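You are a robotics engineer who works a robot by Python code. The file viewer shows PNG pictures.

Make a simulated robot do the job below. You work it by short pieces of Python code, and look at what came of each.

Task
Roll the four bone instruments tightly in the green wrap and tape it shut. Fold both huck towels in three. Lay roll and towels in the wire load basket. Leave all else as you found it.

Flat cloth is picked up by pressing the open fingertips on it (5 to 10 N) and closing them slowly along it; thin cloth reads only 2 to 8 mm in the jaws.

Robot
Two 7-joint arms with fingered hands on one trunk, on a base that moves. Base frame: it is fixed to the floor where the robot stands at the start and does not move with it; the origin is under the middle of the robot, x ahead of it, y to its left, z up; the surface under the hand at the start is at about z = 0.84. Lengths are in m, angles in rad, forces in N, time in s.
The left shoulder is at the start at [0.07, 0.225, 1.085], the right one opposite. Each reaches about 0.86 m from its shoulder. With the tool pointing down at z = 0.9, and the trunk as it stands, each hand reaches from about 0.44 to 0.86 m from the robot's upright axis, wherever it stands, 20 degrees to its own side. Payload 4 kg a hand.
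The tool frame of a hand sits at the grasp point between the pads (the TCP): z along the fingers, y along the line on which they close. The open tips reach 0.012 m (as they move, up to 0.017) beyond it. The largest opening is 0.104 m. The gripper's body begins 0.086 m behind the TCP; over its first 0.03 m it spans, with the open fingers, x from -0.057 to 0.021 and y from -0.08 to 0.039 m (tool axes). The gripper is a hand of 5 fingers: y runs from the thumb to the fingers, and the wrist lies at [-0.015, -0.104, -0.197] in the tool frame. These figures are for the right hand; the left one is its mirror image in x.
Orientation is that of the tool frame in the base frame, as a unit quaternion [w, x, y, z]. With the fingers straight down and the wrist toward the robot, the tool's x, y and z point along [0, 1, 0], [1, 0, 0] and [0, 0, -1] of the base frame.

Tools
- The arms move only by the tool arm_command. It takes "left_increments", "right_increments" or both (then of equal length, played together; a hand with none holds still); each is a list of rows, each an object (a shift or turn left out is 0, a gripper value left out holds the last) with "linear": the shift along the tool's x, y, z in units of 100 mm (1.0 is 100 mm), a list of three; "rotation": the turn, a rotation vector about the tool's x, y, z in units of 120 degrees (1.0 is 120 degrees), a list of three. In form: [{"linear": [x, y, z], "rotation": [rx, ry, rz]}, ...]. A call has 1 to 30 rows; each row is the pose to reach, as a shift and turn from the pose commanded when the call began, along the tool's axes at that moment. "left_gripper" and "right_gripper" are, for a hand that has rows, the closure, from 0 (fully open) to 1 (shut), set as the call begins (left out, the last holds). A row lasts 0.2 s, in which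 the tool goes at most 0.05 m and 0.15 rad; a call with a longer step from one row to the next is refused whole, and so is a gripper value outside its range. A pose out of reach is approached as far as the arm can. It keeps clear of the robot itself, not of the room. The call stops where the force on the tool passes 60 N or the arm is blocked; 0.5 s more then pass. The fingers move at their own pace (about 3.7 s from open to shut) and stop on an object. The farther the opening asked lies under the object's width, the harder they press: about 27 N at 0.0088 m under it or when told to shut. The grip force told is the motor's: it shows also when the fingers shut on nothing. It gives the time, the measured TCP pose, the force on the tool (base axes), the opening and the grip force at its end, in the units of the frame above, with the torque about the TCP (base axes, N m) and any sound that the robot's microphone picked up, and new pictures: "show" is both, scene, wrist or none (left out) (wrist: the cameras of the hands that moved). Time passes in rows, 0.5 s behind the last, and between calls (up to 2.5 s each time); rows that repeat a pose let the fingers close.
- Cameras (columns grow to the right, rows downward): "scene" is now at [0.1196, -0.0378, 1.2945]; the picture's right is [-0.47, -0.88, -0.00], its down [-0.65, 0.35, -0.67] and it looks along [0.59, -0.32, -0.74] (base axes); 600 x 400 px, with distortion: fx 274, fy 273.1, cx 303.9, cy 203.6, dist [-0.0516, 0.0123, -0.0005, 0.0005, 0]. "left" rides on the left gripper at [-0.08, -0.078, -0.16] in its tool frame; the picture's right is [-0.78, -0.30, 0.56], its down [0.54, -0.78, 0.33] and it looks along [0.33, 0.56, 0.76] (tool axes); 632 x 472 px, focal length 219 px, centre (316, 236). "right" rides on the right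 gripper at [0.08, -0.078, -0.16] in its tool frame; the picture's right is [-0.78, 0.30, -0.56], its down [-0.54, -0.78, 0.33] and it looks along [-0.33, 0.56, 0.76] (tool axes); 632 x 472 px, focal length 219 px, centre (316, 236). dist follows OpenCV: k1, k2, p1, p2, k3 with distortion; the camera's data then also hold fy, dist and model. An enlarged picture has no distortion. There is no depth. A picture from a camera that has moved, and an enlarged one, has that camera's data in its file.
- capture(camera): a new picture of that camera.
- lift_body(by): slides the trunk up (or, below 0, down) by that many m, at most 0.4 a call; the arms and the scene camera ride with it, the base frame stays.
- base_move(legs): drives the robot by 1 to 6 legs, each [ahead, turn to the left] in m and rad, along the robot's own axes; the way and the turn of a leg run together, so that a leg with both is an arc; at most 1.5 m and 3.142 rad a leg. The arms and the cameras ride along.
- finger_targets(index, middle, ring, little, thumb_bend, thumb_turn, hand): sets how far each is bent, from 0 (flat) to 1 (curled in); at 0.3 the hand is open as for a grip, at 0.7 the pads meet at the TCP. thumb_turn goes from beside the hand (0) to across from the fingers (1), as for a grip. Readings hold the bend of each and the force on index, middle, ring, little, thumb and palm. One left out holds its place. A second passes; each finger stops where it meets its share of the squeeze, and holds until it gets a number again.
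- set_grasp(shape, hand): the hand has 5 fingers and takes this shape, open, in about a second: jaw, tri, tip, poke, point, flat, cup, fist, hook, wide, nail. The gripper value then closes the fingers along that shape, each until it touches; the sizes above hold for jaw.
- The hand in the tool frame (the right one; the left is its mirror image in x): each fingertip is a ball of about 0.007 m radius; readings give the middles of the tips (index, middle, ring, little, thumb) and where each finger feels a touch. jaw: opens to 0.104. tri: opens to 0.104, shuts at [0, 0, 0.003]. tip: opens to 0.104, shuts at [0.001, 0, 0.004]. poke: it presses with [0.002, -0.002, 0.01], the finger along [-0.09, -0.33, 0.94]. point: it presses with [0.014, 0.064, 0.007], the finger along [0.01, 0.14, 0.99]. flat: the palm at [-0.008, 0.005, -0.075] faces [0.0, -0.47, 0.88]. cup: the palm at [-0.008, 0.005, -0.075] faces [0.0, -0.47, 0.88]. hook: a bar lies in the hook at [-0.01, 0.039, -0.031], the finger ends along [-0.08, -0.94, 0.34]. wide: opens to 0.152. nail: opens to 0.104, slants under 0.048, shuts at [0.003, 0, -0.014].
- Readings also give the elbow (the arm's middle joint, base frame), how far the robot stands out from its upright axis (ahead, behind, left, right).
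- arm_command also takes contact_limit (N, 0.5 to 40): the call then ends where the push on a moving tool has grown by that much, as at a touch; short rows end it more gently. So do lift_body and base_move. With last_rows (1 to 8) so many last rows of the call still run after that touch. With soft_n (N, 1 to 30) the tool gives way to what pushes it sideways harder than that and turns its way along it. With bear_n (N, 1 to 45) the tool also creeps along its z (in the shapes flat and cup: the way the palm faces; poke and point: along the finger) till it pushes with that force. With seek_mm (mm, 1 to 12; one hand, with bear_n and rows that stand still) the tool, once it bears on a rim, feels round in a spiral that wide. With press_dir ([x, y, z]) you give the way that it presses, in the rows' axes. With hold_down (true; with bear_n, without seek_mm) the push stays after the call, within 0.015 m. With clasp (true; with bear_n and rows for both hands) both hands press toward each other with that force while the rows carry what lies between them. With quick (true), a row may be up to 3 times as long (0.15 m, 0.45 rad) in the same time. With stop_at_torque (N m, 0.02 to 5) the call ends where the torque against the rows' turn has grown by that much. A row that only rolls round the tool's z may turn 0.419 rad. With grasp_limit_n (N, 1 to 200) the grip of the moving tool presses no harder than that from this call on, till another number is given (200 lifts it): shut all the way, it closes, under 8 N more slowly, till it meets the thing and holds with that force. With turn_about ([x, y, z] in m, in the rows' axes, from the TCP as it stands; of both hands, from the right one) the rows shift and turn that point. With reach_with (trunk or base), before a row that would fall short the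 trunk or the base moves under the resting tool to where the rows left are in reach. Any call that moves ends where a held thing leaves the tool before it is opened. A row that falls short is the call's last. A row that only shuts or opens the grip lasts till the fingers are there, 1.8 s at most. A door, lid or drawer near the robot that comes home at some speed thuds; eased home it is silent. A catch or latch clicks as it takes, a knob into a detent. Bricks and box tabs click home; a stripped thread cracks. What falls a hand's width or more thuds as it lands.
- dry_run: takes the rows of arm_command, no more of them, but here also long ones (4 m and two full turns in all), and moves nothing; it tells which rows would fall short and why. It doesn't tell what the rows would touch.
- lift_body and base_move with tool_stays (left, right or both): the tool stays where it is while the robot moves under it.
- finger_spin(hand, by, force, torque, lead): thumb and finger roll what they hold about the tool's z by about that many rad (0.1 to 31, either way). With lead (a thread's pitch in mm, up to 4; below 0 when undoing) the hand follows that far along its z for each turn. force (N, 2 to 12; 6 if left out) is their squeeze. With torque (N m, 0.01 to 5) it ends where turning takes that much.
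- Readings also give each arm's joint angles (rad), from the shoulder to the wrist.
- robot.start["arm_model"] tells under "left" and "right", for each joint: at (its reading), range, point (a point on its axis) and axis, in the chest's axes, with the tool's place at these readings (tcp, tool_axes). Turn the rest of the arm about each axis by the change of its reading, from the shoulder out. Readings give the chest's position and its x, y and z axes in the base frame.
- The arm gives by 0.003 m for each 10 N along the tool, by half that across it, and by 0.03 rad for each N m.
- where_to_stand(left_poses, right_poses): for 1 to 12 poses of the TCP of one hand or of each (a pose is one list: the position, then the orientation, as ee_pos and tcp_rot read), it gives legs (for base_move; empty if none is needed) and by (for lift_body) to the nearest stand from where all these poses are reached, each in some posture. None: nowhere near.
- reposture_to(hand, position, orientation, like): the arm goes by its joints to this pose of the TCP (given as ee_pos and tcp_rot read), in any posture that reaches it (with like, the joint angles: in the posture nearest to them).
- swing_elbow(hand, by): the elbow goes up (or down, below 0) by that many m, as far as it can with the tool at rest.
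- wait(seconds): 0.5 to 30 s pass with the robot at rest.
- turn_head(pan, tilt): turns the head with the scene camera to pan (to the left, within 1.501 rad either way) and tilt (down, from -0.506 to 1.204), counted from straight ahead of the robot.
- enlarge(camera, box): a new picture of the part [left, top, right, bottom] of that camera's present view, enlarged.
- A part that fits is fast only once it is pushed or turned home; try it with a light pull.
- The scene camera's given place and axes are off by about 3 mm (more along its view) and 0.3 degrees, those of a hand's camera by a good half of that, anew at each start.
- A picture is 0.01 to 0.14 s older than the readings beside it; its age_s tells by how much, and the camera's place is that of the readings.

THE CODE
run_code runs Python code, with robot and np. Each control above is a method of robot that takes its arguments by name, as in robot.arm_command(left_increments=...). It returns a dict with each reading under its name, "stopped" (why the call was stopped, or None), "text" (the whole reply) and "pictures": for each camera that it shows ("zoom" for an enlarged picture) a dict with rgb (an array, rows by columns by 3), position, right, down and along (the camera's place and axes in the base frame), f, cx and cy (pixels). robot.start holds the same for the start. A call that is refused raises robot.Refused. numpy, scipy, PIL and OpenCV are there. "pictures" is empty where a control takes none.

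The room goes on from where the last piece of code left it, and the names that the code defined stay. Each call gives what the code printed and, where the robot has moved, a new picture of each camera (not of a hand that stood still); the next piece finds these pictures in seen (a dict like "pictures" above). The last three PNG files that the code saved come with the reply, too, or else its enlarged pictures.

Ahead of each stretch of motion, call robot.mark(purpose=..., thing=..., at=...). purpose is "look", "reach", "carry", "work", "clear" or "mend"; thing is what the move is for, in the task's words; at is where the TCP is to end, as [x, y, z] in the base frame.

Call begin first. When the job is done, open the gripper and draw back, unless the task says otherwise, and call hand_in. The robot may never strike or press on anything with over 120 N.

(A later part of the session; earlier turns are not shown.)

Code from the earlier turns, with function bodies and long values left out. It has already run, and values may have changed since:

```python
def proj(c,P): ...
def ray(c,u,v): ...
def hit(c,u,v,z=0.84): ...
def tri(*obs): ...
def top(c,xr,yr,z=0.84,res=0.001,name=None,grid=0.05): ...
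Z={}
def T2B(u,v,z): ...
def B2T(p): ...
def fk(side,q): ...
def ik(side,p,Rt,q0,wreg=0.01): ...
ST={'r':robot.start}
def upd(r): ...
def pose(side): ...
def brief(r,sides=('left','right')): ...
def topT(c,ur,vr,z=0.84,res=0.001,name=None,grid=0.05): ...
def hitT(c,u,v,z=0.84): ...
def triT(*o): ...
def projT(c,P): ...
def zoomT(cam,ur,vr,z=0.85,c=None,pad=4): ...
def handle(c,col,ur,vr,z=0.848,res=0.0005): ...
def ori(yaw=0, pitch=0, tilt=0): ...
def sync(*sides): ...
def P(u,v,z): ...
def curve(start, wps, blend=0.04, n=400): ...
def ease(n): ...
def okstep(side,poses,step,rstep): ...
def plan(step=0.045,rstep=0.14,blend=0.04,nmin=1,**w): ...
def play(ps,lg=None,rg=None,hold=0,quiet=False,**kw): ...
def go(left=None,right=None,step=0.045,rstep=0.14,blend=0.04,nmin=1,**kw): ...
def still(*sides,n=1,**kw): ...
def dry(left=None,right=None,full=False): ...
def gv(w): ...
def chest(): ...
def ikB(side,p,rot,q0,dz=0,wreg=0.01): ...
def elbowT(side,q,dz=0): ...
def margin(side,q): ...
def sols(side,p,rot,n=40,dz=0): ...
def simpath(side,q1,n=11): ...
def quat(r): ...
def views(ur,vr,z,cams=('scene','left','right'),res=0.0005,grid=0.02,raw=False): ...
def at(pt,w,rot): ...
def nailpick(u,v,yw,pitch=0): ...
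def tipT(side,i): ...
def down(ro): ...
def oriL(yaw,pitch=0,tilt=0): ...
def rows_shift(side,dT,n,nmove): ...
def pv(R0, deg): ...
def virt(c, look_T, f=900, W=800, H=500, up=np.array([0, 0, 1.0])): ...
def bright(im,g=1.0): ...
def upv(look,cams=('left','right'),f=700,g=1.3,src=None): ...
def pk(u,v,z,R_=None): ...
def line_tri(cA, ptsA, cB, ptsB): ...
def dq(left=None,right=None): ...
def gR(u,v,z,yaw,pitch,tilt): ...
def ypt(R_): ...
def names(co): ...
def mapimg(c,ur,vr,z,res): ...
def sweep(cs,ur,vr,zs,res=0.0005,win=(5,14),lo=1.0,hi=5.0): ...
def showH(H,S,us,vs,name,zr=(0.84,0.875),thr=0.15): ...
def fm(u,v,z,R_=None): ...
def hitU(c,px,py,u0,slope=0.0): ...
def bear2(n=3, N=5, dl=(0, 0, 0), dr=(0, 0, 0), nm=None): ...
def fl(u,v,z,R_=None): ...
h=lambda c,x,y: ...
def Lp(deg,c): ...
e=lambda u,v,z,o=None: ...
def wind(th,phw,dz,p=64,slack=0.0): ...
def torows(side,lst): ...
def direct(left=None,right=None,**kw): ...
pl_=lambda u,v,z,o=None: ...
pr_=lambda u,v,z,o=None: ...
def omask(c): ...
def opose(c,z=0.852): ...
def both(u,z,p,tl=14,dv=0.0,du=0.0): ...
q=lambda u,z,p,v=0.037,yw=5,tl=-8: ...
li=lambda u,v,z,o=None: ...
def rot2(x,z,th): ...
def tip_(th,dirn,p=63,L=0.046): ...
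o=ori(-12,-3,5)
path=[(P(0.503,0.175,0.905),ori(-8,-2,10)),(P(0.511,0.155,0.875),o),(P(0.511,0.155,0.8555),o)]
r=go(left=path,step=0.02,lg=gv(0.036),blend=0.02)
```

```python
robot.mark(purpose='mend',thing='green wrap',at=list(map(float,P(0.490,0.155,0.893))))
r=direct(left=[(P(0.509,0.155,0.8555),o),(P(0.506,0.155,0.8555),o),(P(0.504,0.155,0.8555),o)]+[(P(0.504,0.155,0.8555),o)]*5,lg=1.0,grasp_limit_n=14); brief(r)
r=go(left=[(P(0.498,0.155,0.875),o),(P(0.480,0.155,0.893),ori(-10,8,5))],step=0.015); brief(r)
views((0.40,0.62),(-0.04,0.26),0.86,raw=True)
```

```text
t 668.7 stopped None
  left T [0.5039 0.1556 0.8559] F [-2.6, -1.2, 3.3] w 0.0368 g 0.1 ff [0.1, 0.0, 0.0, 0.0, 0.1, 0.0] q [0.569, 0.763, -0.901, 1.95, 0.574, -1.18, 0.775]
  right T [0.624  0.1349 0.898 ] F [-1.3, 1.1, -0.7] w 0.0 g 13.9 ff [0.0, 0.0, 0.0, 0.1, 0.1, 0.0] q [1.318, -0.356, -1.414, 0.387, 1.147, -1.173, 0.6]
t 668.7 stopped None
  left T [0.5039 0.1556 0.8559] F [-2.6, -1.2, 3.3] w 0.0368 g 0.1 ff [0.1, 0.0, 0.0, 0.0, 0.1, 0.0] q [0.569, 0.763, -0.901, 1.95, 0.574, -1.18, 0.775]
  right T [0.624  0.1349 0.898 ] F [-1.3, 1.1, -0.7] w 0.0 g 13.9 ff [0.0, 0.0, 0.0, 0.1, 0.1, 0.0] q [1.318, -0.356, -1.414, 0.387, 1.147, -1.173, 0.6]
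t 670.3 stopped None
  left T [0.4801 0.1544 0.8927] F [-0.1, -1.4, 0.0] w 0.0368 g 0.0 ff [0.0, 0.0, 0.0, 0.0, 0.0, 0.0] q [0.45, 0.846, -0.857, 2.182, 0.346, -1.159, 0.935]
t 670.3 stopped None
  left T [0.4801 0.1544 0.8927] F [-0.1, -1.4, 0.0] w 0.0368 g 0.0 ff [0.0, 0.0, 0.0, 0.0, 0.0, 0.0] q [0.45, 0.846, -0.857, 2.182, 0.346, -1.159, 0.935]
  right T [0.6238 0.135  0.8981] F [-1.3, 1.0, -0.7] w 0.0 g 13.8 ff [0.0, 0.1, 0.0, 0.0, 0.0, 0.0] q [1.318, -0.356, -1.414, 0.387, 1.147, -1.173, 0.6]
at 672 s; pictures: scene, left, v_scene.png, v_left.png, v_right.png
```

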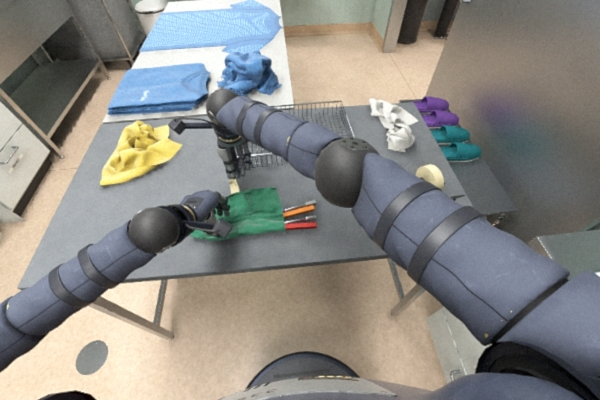

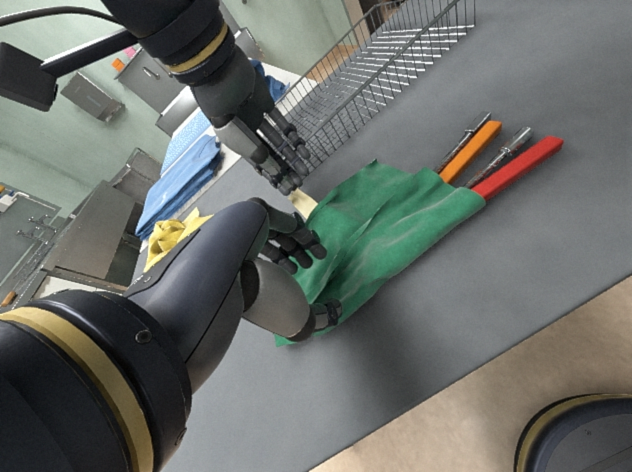

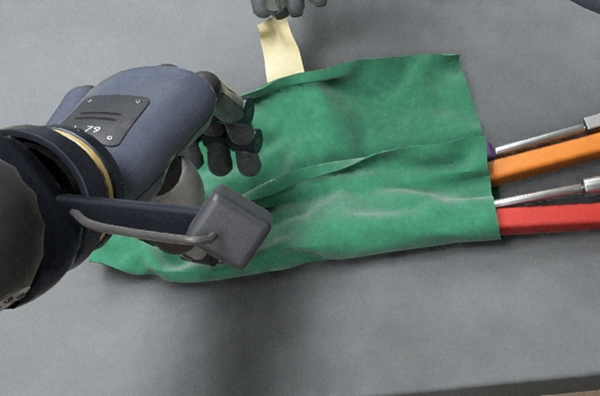

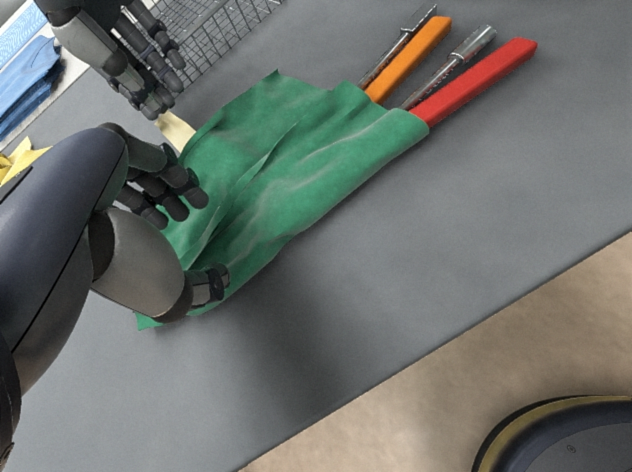

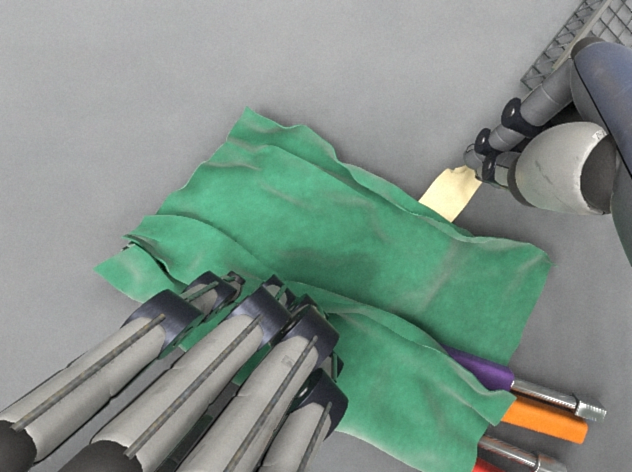

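```python
import io
_direct0=direct
def direct(left=None,right=None,**kw):
    if 'lg' in kw: kw['left_gripper']=kw.pop('lg')
    if 'rg' in kw: kw['right_gripper']=kw.pop('rg')
    return _direct0(left,right,**kw)
robot.mark(purpose='mend',thing='green wrap',at=list(map(float,P(0.504,0.155,0.8555))))
r=go(left=[(P(0.508,0.155,0.880),o),(P(0.511,0.155,0.8555),o)],step=0.02,blend=0.015)
r=direct(left=[(P(0.509,0.155,0.8555),o),(P(0.506,0.155,0.8555),o),(P(0.504,0.155,0.8555),o)]+[(P(0.504,0.155,0.8555),o)]*4,lg=1.0,grasp_limit_n=14)
if ST['r']['left']['opening']>0.01 if isinstance(ST['r'].get('left'),dict) and 'opening' in ST['r']['left'] else False:
    print('still open')
print([k for k in ST['r'].keys()])
views((0.44,0.62),(0.04,0.25),0.85,raw=True,cams=('left','scene'))
```

```text
t 673.0 stopped None
  left T [0.5107 0.1558 0.8557] F [-2.6, -1.0, 1.0] w 0.0372 g 0.0 ff [0.1, 0.1, 0.1, 0.1, 0.0, 0.1] q [0.59, 0.752, -0.913, 1.927, 0.576, -1.182, 0.775]
t 675.0 stopped None
  left T [0.5044 0.1547 0.8554] F [-2.7, 0.1, 1.2] w 0.0 g 0.0 ff [0.0, 0.1, 0.1, 0.1, 0.0, 0.0] q [0.572, 0.763, -0.909, 1.948, 0.571, -1.176, 0.787]
  right T [0.624  0.1349 0.898 ] F [-1.2, 1.4, -1.2] w 0.0 g 13.7 ff [0.1, 0.1, 0.0, 0.0, 0.1, 0.0] q [1.318, -0.358, -1.414, 0.386, 1.147, -1.173, 0.6]
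['stopped', 'text', 'time', 'left_ee_pos', 'left_tcp_rot', 'left_contact_force', 'left_mean force', 'left_moment', 'left_grip_width', 'left_gripper_force', 'left_shape', 'left_bend', 'left_finger forces', 'left_fingertips', 'left_joint angles', 'left_elbow', 'right_ee_pos', 'right_tcp_rot', 'right_contact_force', 'right_mean force', 'right_moment', 'right_grip_width', 'right_gripper_force', 'right_shape', 'right_bend', 'right_finger forces', 'right_fingertips', 'right_joint angles', 'right_elbow', "left joints allow a turn about the tool's z of", 'trunk travel left (down, up)', 'robot x, y, heading', 'stands out', 'chest position', 'chest axes', 'head pan, tilt', 'pictures']
at 676 s; pictures: scene, left, v_left.png, v_scene.png
```

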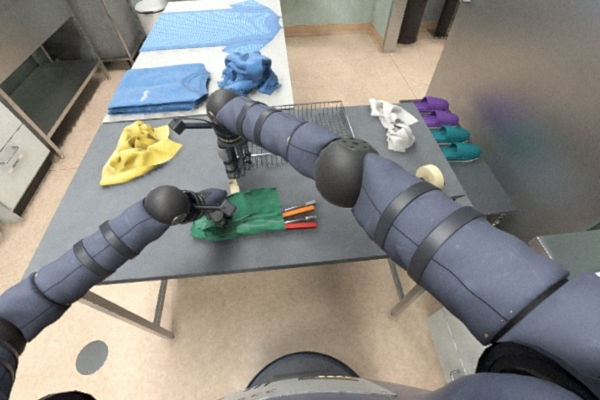

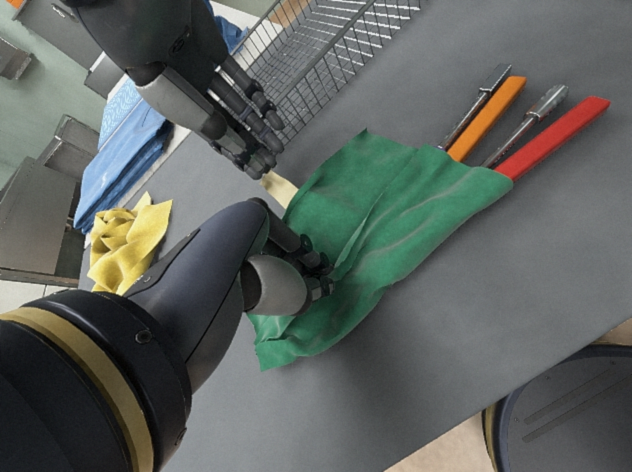

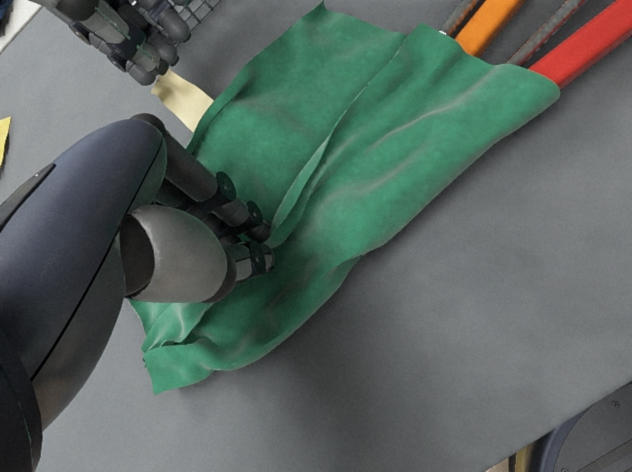

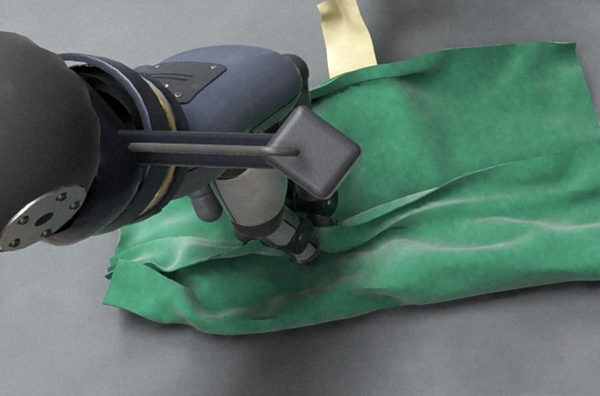

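```python
robot.mark(purpose='mend',thing='green wrap',at=list(map(float,P(0.455,0.145,0.893))))
r=still('left',n=1); brief(r)
r=go(left=[(P(0.497,0.153,0.877),o),(P(0.455,0.145,0.893),ori(-6,14,5))],step=0.015)
views((0.38,0.62),(-0.04,0.26),0.86,raw=True)
```

```text
t 676.3 stopped None
  left T [0.5044 0.1547 0.8554] F [-2.7, 0.2, 1.3] w 0.0 g 14.4 ff [0.0, 0.1, 0.1, 0.0, 0.0, 0.1] q [0.572, 0.763, -0.909, 1.948, 0.571, -1.176, 0.787]
t 676.3 stopped None
  left T [0.5044 0.1547 0.8554] F [-2.7, 0.2, 1.3] w 0.0 g 14.4 ff [0.0, 0.1, 0.1, 0.0, 0.0, 0.1] q [0.572, 0.763, -0.909, 1.948, 0.571, -1.176, 0.787]
  right T [0.6239 0.135  0.898 ] F [-1.2, 1.4, -1.2] w 0.0 g 13.7 ff [0.0, 0.1, 0.0, 0.0, 0.0, 0.0] q [1.318, -0.358, -1.414, 0.386, 1.147, -1.173, 0.6]
t 678.2 stopped None
  left T [0.4547 0.1452 0.8939] F [-3.4, -1.1, 0.6] w 0.0 g 13.8 ff [0.0, 0.1, 0.0, 0.0, 0.0, 0.0] q [0.326, 0.841, -0.878, 2.292, 0.066, -1.185, 1.094]
at 680 s; pictures: scene, left, v_scene.png, v_left.png, v_right.png
```

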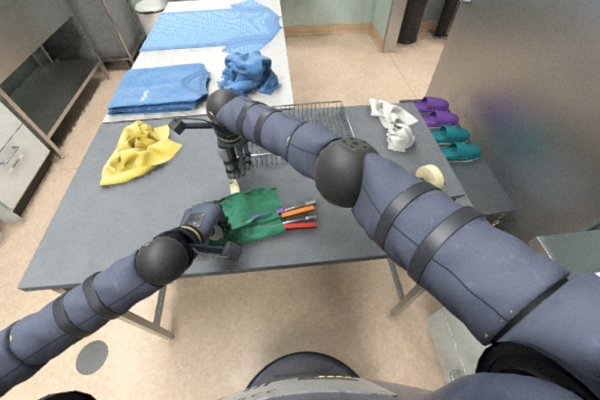

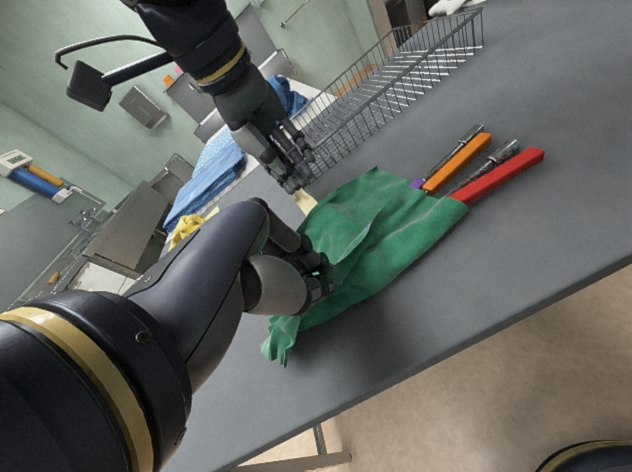

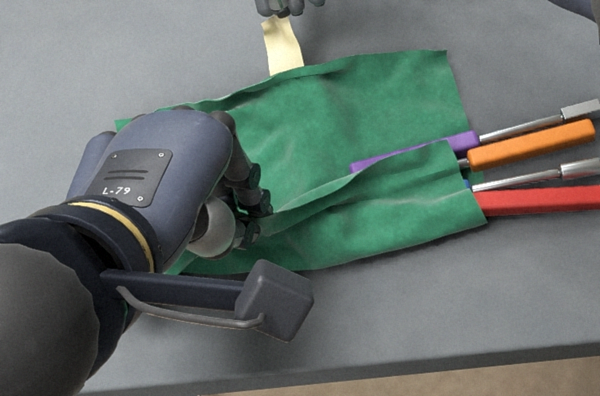

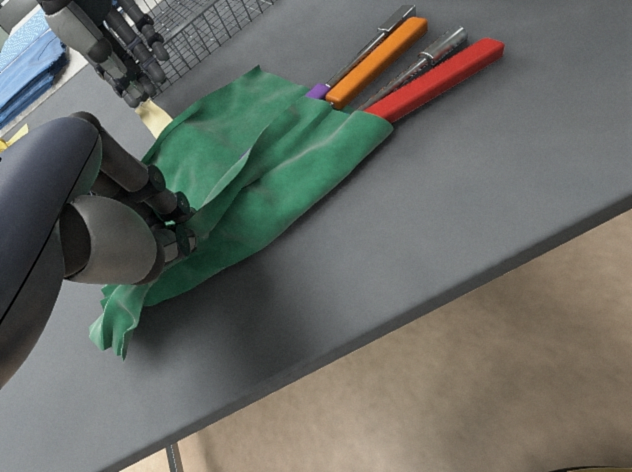

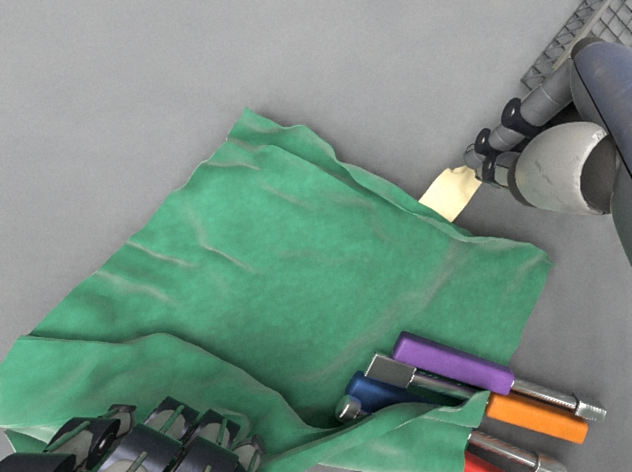

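```python
path=[(P(0.420,0.140,0.888),ori(-4,18,5)),(P(0.388,0.135,0.868),ori(-2,20,5))]
print(dq(left=path))
robot.mark(purpose='mend',thing='green wrap',at=list(map(float,path[-1][0])))
r=go(left=path,step=0.015)
views((0.34,0.64),(-0.08,0.28),0.85,raw=True)
```

```text
every row is in reach
t 683.6 stopped None
  left T [0.3877 0.1347 0.8678] F [-1.6, -0.3, -0.5] w 0.0 g 13.9 ff [0.0, 0.0, 0.0, 0.0, 0.0, 0.1] q [0.066, 0.82, -0.972, 2.386, -0.41, -1.218, 1.281]
at 685 s; pictures: scene, left, v_scene.png, v_left.png, v_right.png
```

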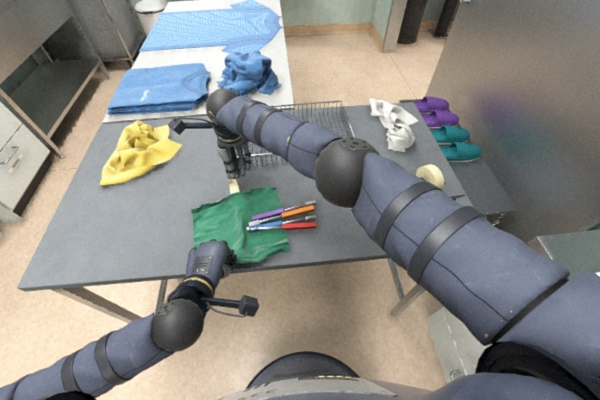

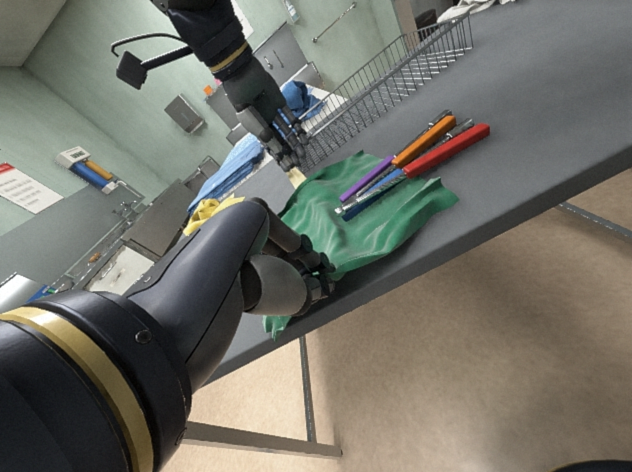

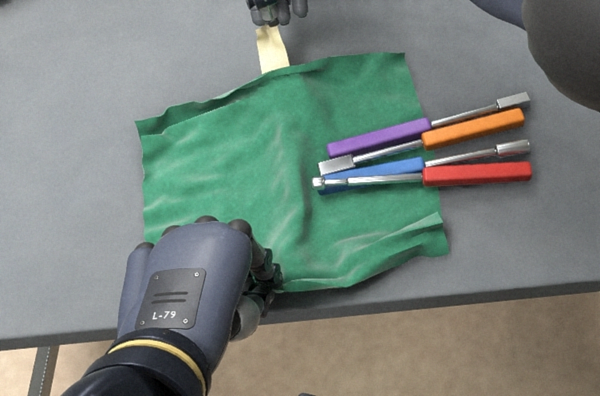

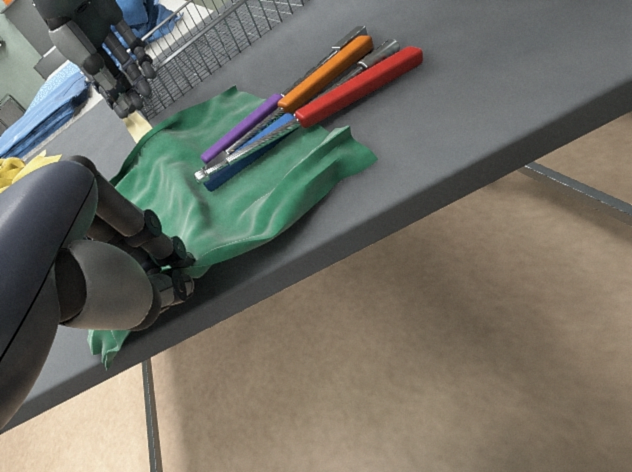

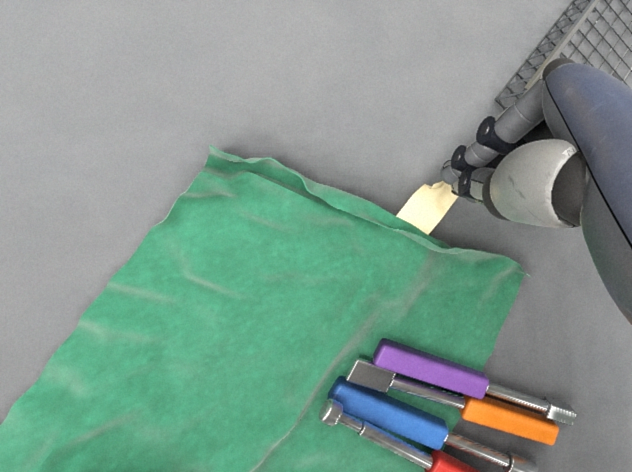

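```python
sync()
L=[(P(0.398,0.135,0.865),ori(-2,16,5)),(P(0.408,0.135,0.860),ori(-2,10,5))]
Rr=[(P(0.638,0.136,0.885),ori(12,-14,-4)),(P(0.650,0.137,0.868),ori(12,-8,-4))]
print(dq(left=L,right=Rr))
robot.mark(purpose='mend',thing='green wrap',at=list(map(float,Rr[-1][0])))
r=go(left=L,right=Rr,step=0.008,rstep=0.06)
r=still('right',n=3,rg=gv(0.014))
views((0.36,0.72),(-0.08,0.28),0.85,raw=True)
```

```text
every row is in reach
t 689.2 stopped None
  left T [0.4086 0.1356 0.8599] F [0.0, 0.6, 1.8] w 0.0 g 14.3 ff [0.1, 0.0, 0.1, 0.1, 0.0, 0.1] q [0.206, 0.787, -0.922, 2.327, -0.075, -1.29, 1.168]
  right T [0.6496 0.1378 0.8681] F [-3.0, 1.3, -0.2] w 0.0 g 13.8 ff [0.1, 0.0, 0.1, 0.0, 0.0, 0.0] q [1.244, -0.244, -1.504, 0.606, 0.962, -0.965, 0.803]
t 690.4 stopped None
  right T [0.6506 0.1364 0.868 ] F [-3.4, 1.2, -0.1] w 0.0144 g 0.1 ff [0.0, 0.3, 0.0, 0.0, 0.0, 0.0] q [1.244, -0.243, -1.503, 0.604, 0.96, -0.963, 0.801]
at 690 s; pictures: scene, right, left, v_scene.png, v_left.png, v_right.png
```

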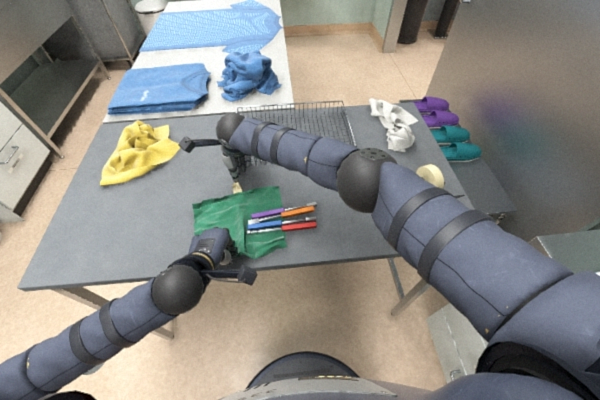

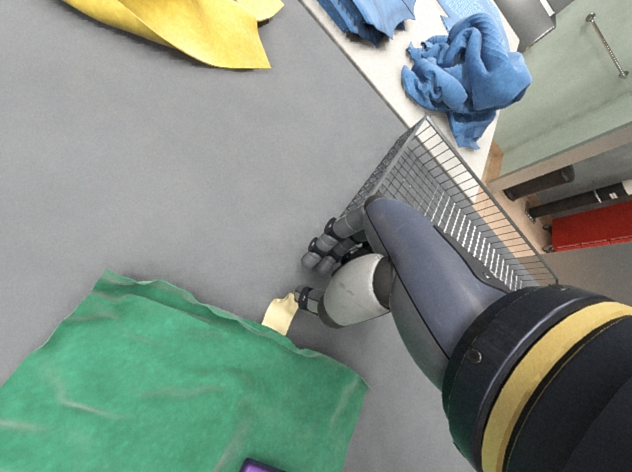

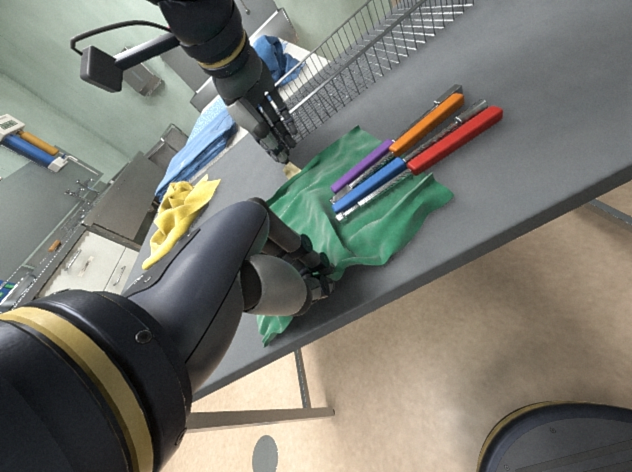

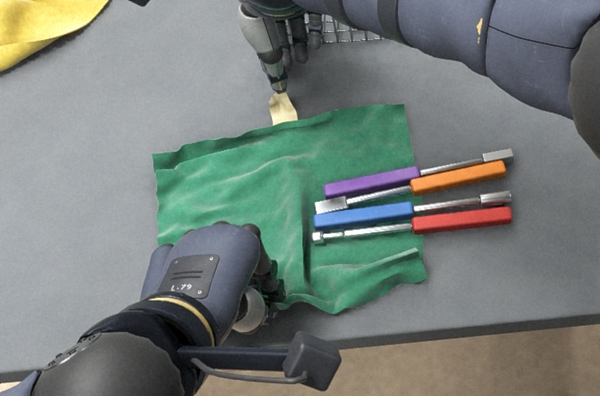

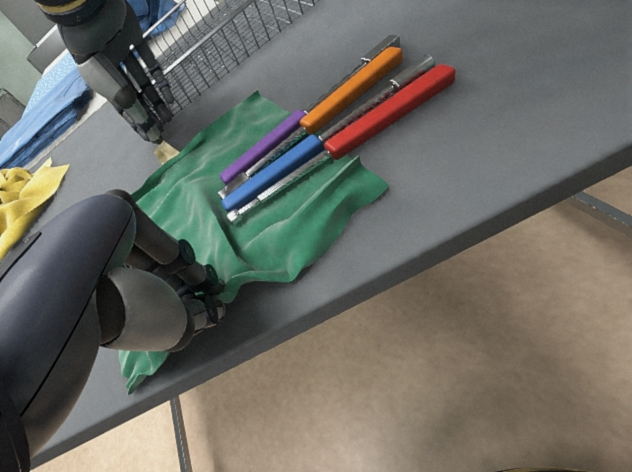

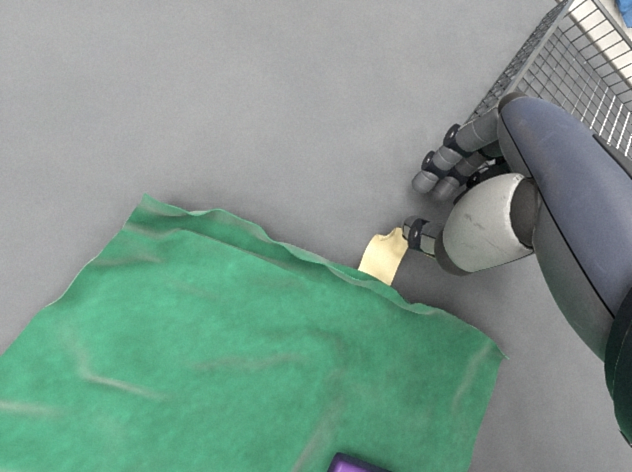

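```python
sync()
robot.mark(purpose='clear',thing='green wrap',at=list(map(float,P(0.40,0.14,0.895))))
r=go(left=[(P(0.394,0.137,0.858),ori(-2,10,5))],step=0.01)
r=still('left',n=3,lg=gv(0.016))
r=go(left=[(P(0.396,0.138,0.885),ori(-2,12,5)),(P(0.43,0.15,0.905),ori(-2,20,8))],right=[(P(0.650,0.134,0.880),ori(12,-8,-4)),(P(0.648,0.130,0.892),ori(12,-8,-4))],step=0.015)
views((0.36,0.72),(-0.08,0.28),0.85,raw=True)
```

```text
t 691.2 stopped None
  left T [0.3938 0.1372 0.8577] F [0.2, 1.2, 3.2] w 0.0 g 13.8 ff [0.1, 0.0, 0.0, 0.0, 0.0, 0.0] q [0.182, 0.81, -0.944, 2.354, -0.103, -1.295, 1.196]
t 692.1 stopped None
  left T [0.3942 0.1361 0.8584] F [-1.2, -0.2, 2.4] w 0.0172 g 0.2 ff [0.1, 0.0, 0.0, 0.0, 0.0, 0.0] q [0.176, 0.813, -0.942, 2.356, -0.11, -1.283, 1.203]
t 693.8 stopped None
  left T [0.4305 0.1505 0.9049] F [-2.8, -1.7, 0.3] w 0.0176 g 0.1 ff [0.1, 0.0, 0.1, 0.1, 0.0, 0.0] q [0.182, 0.888, -0.855, 2.391, -0.152, -1.155, 1.239]
  right T [0.6478 0.1296 0.8922] F [-1.5, -0.1, -3.5] w 0.014 g 0.1 ff [0.0, 0.0, 0.0, 0.0, 0.1, 0.1] q [1.278, -0.182, -1.492, 0.735, 0.949, -1.037, 0.853]
at 694 s; pictures: scene, right, left, v_scene.png, v_left.png, v_right.png
```

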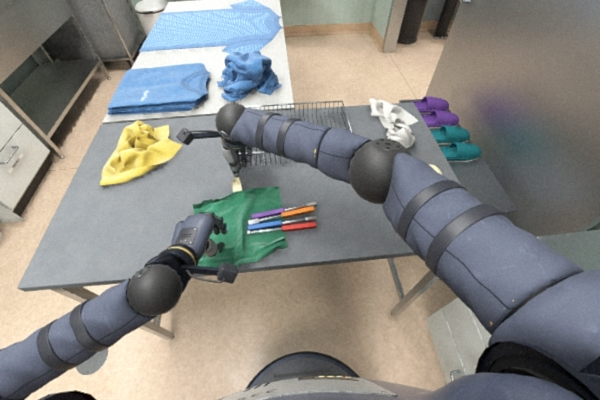

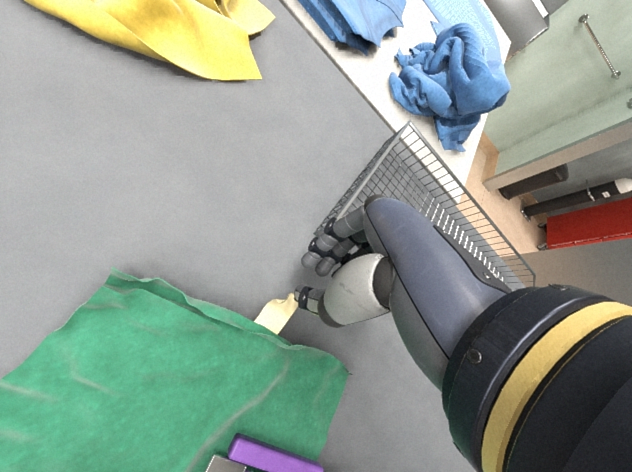

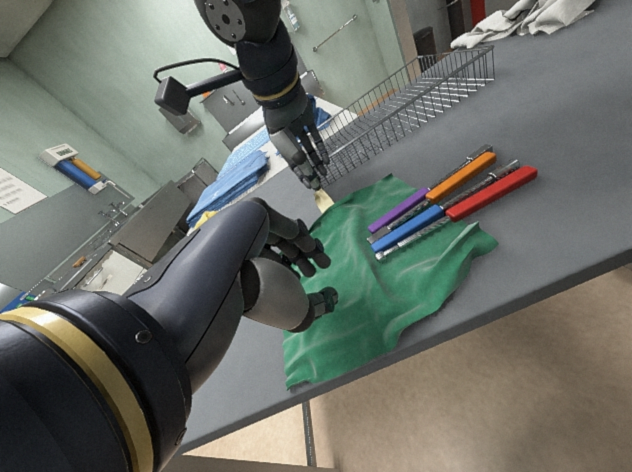

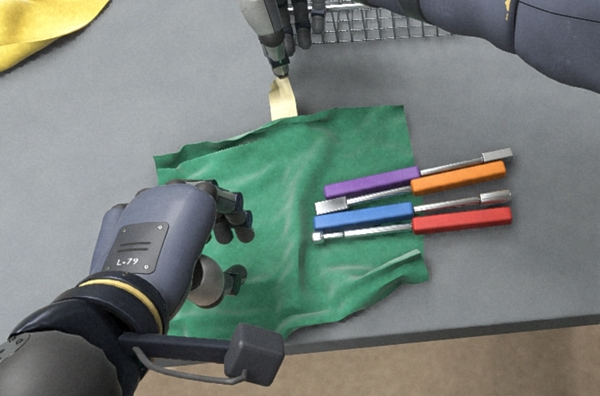

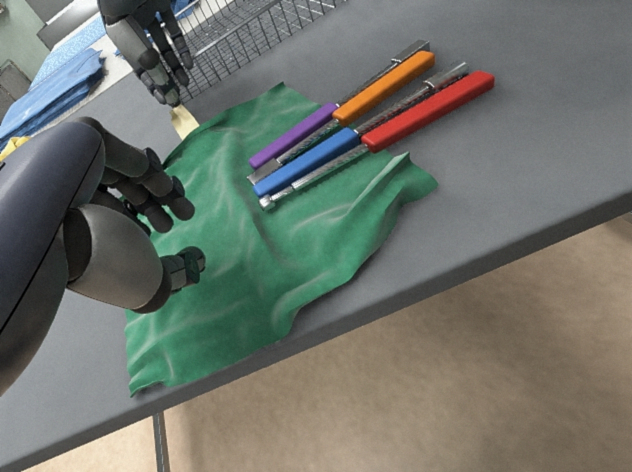

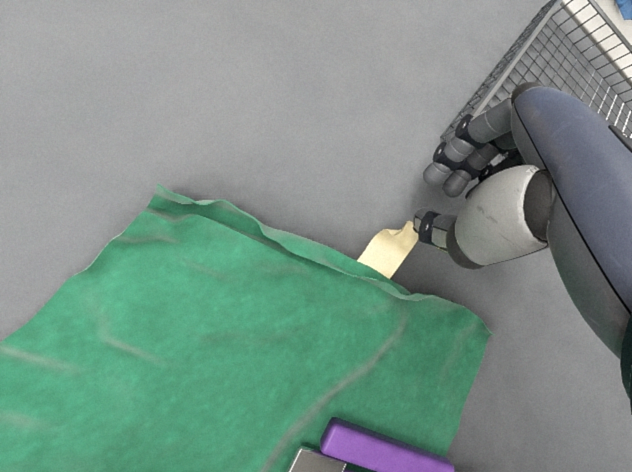

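```python
sync()
o=ori(0,25,8)
path=[(P(0.530,0.140,0.890),o),(P(0.568,0.137,0.872),o),(P(0.570,0.137,0.858),o)]
print(dq(left=path))
robot.mark(purpose='mend',thing='tape',at=list(map(float,path[-1][0])))
r=go(left=path,step=0.025,lg=gv(0.002),blend=0.015)
r=still('left',n=4,bear_n=5,press_dir=down(o),hold_down=True); sync()
robot.mark(purpose='clear',thing='tape',at=list(map(float,P(0.668,0.128,0.925))))
r=go(right=[(P(0.655,0.130,0.905),ori(12,-6,-4)),(P(0.668,0.128,0.925),ori(12,-2,-4))],step=0.01)
views((0.50,0.72),(0.02,0.24),0.86,raw=True)
```

```text
every row is in reach
t 695.8 stopped None
  left T [0.5694 0.137  0.8574] F [-4.1, 0.3, 3.2] w 0.0 g 13.7 ff [0.0, 0.0, 0.0, 0.1, 0.0, 0.1] q [0.394, 0.646, -0.885, 1.883, -0.182, -0.906, 1.211]
t 696.9 stopped None
  left T [0.5699 0.1371 0.8575] F [-2.2, -0.2, 4.7] w 0.0 g 14.1 ff [0.0, 0.0, 0.0, 0.1, 0.1, 0.0] q [0.389, 0.646, -0.883, 1.883, -0.195, -0.899, 1.218]
t 698.7 stopped None
  right T [0.6683 0.1275 0.9249] F [-1.6, 0.7, -0.5] w 0.014 g 0.1 ff [0.0, 0.0, 0.0, 0.0, 0.0, 0.0] q [1.328, -0.141, -1.513, 0.808, 0.909, -1.007, 0.915]
at 699 s; pictures: scene, right, left, v_scene.png, v_left.png, v_right.png
```

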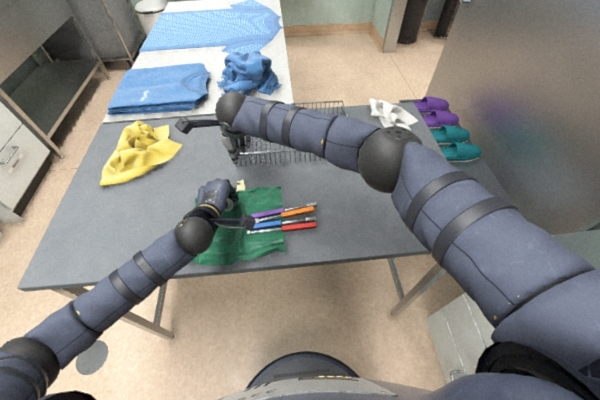

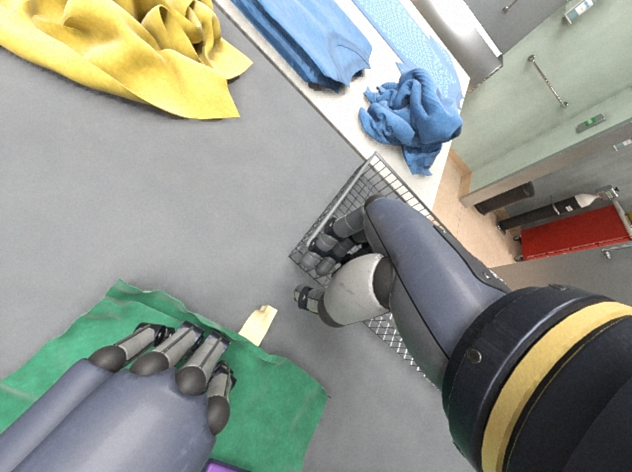

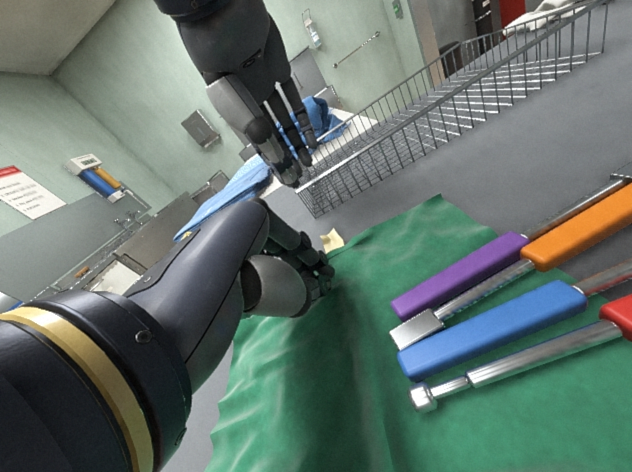

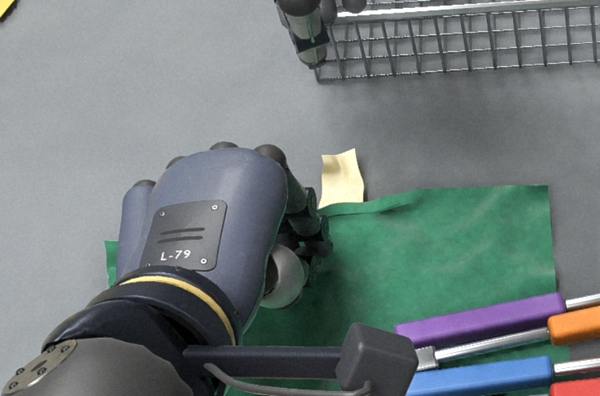

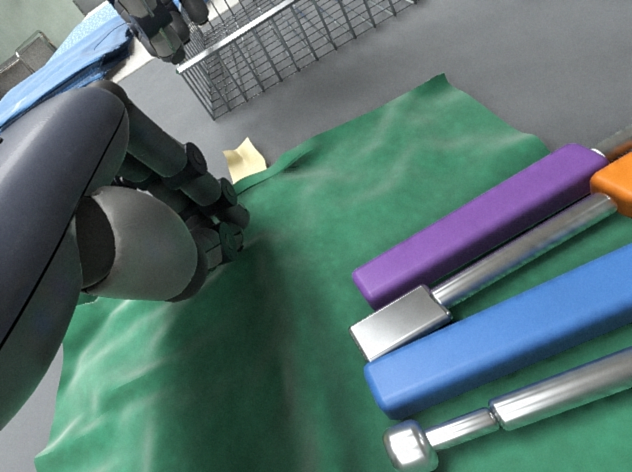

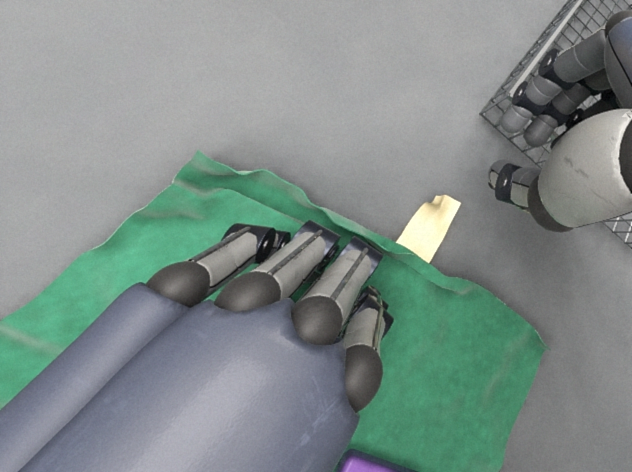

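```python
sync()
robot.mark(purpose='mend',thing='green wrap',at=list(map(float,P(0.592,0.147,0.857))))
pz=float(B2T(pose('left')[0])[2])
r=go(left=[(P(0.592,0.147,pz),o)],step=0.007,bear_n=4,press_dir=down(o)); sync()
L=[(P(0.588,0.152,0.885),o),(P(0.520,0.270,0.935),ori(0,12,22))]
Rr=[(P(0.640,0.08,0.945),ori(8,0,-6)),(P(0.500,-0.060,0.935),ori(0,0,-4))]
print(dq(left=L,right=Rr))
robot.mark(purpose='reach',thing='bone instruments',at=list(map(float,Rr[-1][0])))
r=go(left=L,right=Rr,step=0.04)
r=robot.set_grasp(shape='nail',hand='right'); upd(r); sync()
views((0.36,0.68),(-0.10,0.28),0.85,raw=True)
for c in ('scene','left','right'):
    topT(Z[c],(0.36,0.66),(-0.10,0.28),z=0.852,res=0.0004,name=f't_{c}.png',grid=0.02)
```

```text
t 700.0 stopped None
  left T [0.592  0.1473 0.8546] F [-1.6, -0.8, 1.7] w 0.0 g 14.0 ff [0.1, 0.0, 0.0, 0.1, 0.0, 0.0] q [0.428, 0.639, -0.874, 1.805, -0.155, -0.843, 1.199]
every row is in reach
t 702.4 stopped None
  left T [0.5205 0.2699 0.9358] F [-2.9, -0.8, 2.4] w 0.0 g 3.0 ff [0.0, 0.0, 0.0, 0.0, 0.0, 0.0] q [0.457, 1.265, -0.794, 2.039, 0.737, -0.567, 1.038]
  right T [ 0.5007 -0.06    0.9349] F [-0.2, -0.7, -1.8] w 0.014 g 0.0 ff [0.1, 0.1, 0.0, 0.0, 0.0, 0.1] q [1.274, 0.6, -1.59, 2.044, 0.621, -1.393, 1.546]
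at 703 s; pictures: scene, right, left, t_scene.png, t_left.png, t_right.png
```

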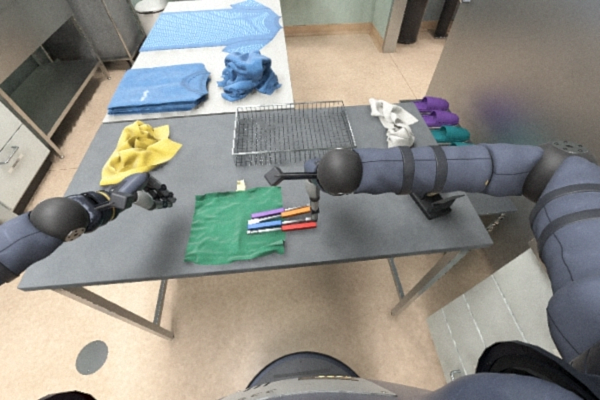

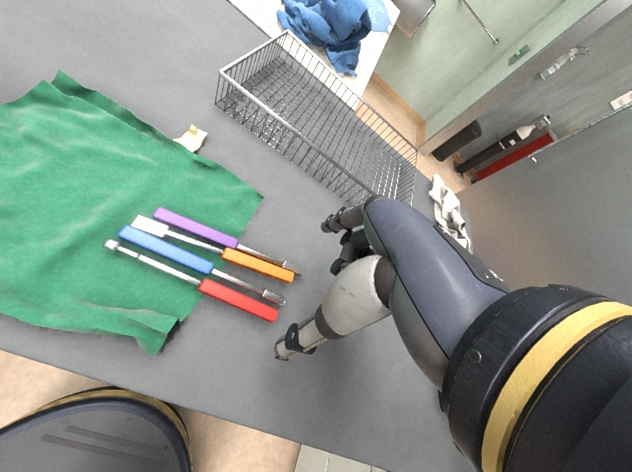

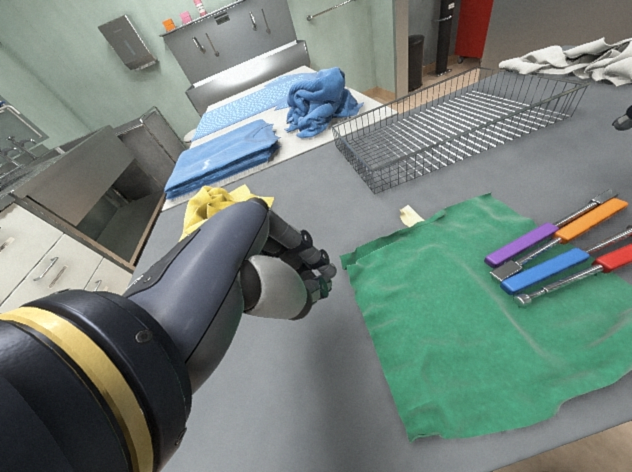

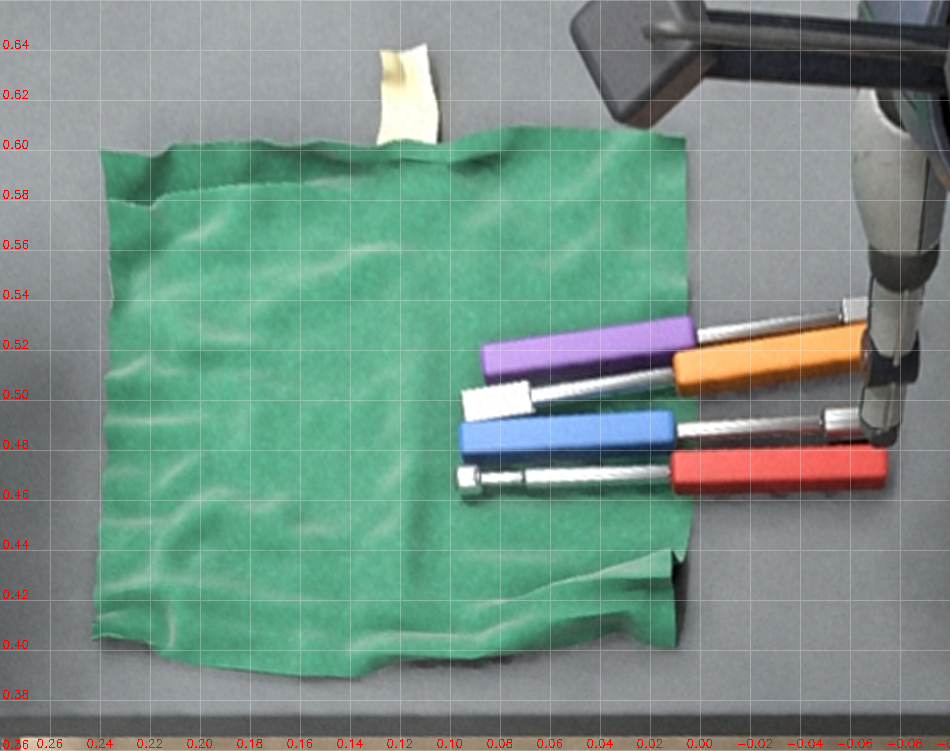

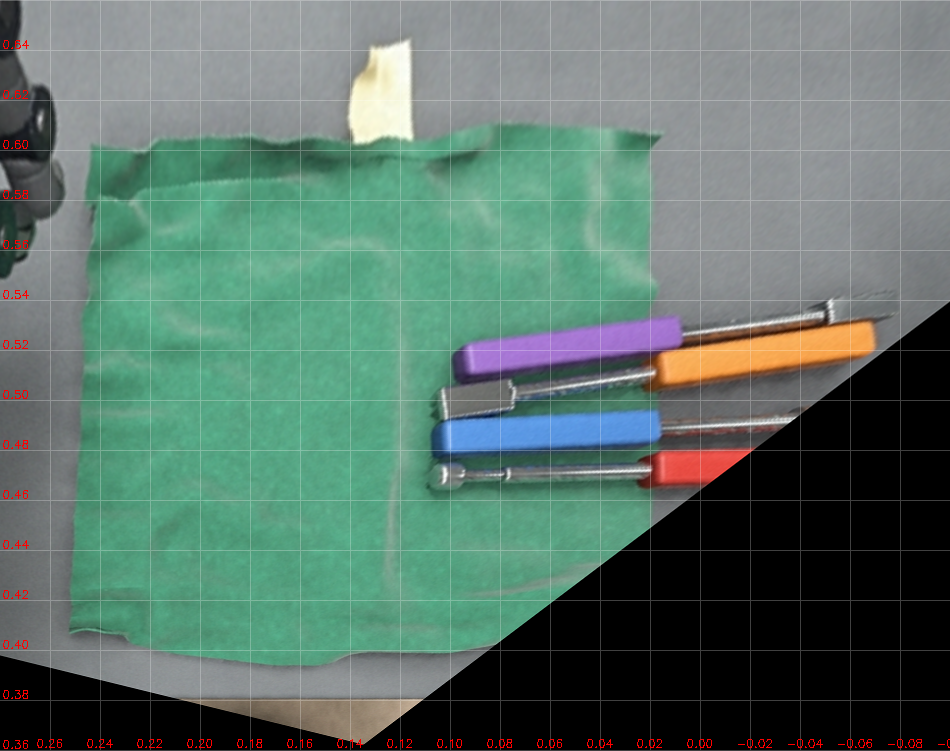

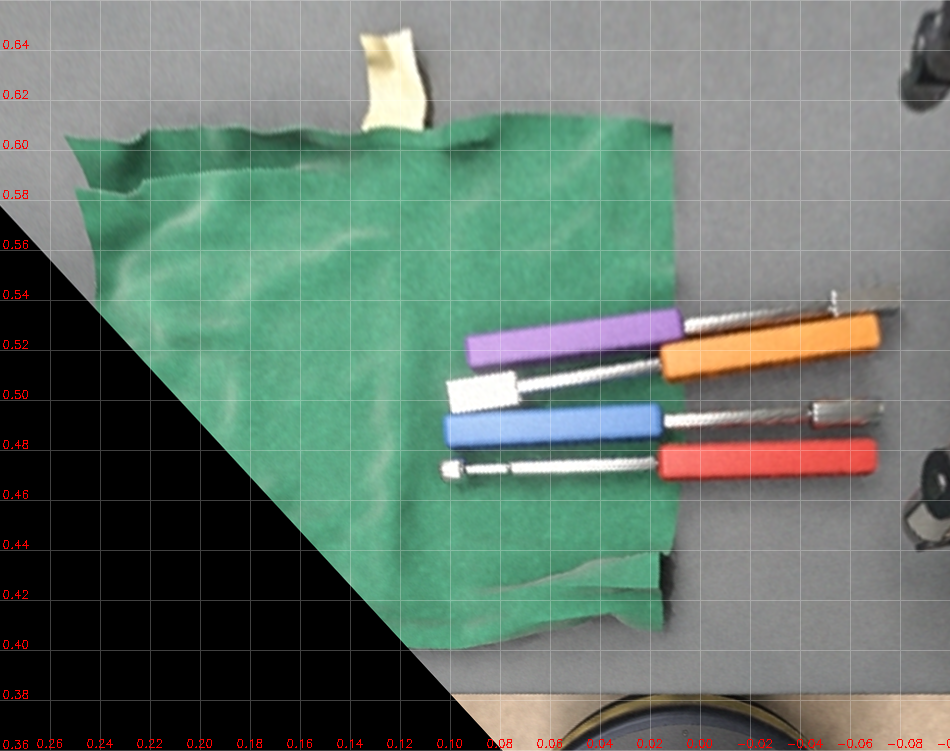

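```python
sync()
o=ori(90,0,-6)
path=[(P(0.485,-0.095,0.905),ori(60,0,-6)),(P(0.4755,-0.098,0.875),o),(P(0.4755,-0.096,0.8538),o),(P(0.4735,-0.005,0.8538),o),(P(0.4725,0.030,0.856),o)]
print(dq(right=path))
M=o.as_matrix()
for t in ([0.006,0.007,0.004],[-0.011,0.007,0.004],[-0.027,0.008,0],[-0.042,0.01,-0.012],[0,-0.008,0.003]):
    print(np.round(B2T(P(0.4755,-0.096,0.8538)+M@np.array(t)),4))
views((0.45,0.56),(-0.09,0.0),0.846,raw=True,cams=('right','left'))
```

```text
every row is in reach
[ 0.4691 -0.089   0.8504]
[ 0.486  -0.089   0.8487]
[ 0.5024 -0.088   0.851 ]
[ 0.5185 -0.086   0.8613]
[ 0.4752 -0.104   0.8508]
at 703 s; pictures: scene, v_right.png, v_left.png
```

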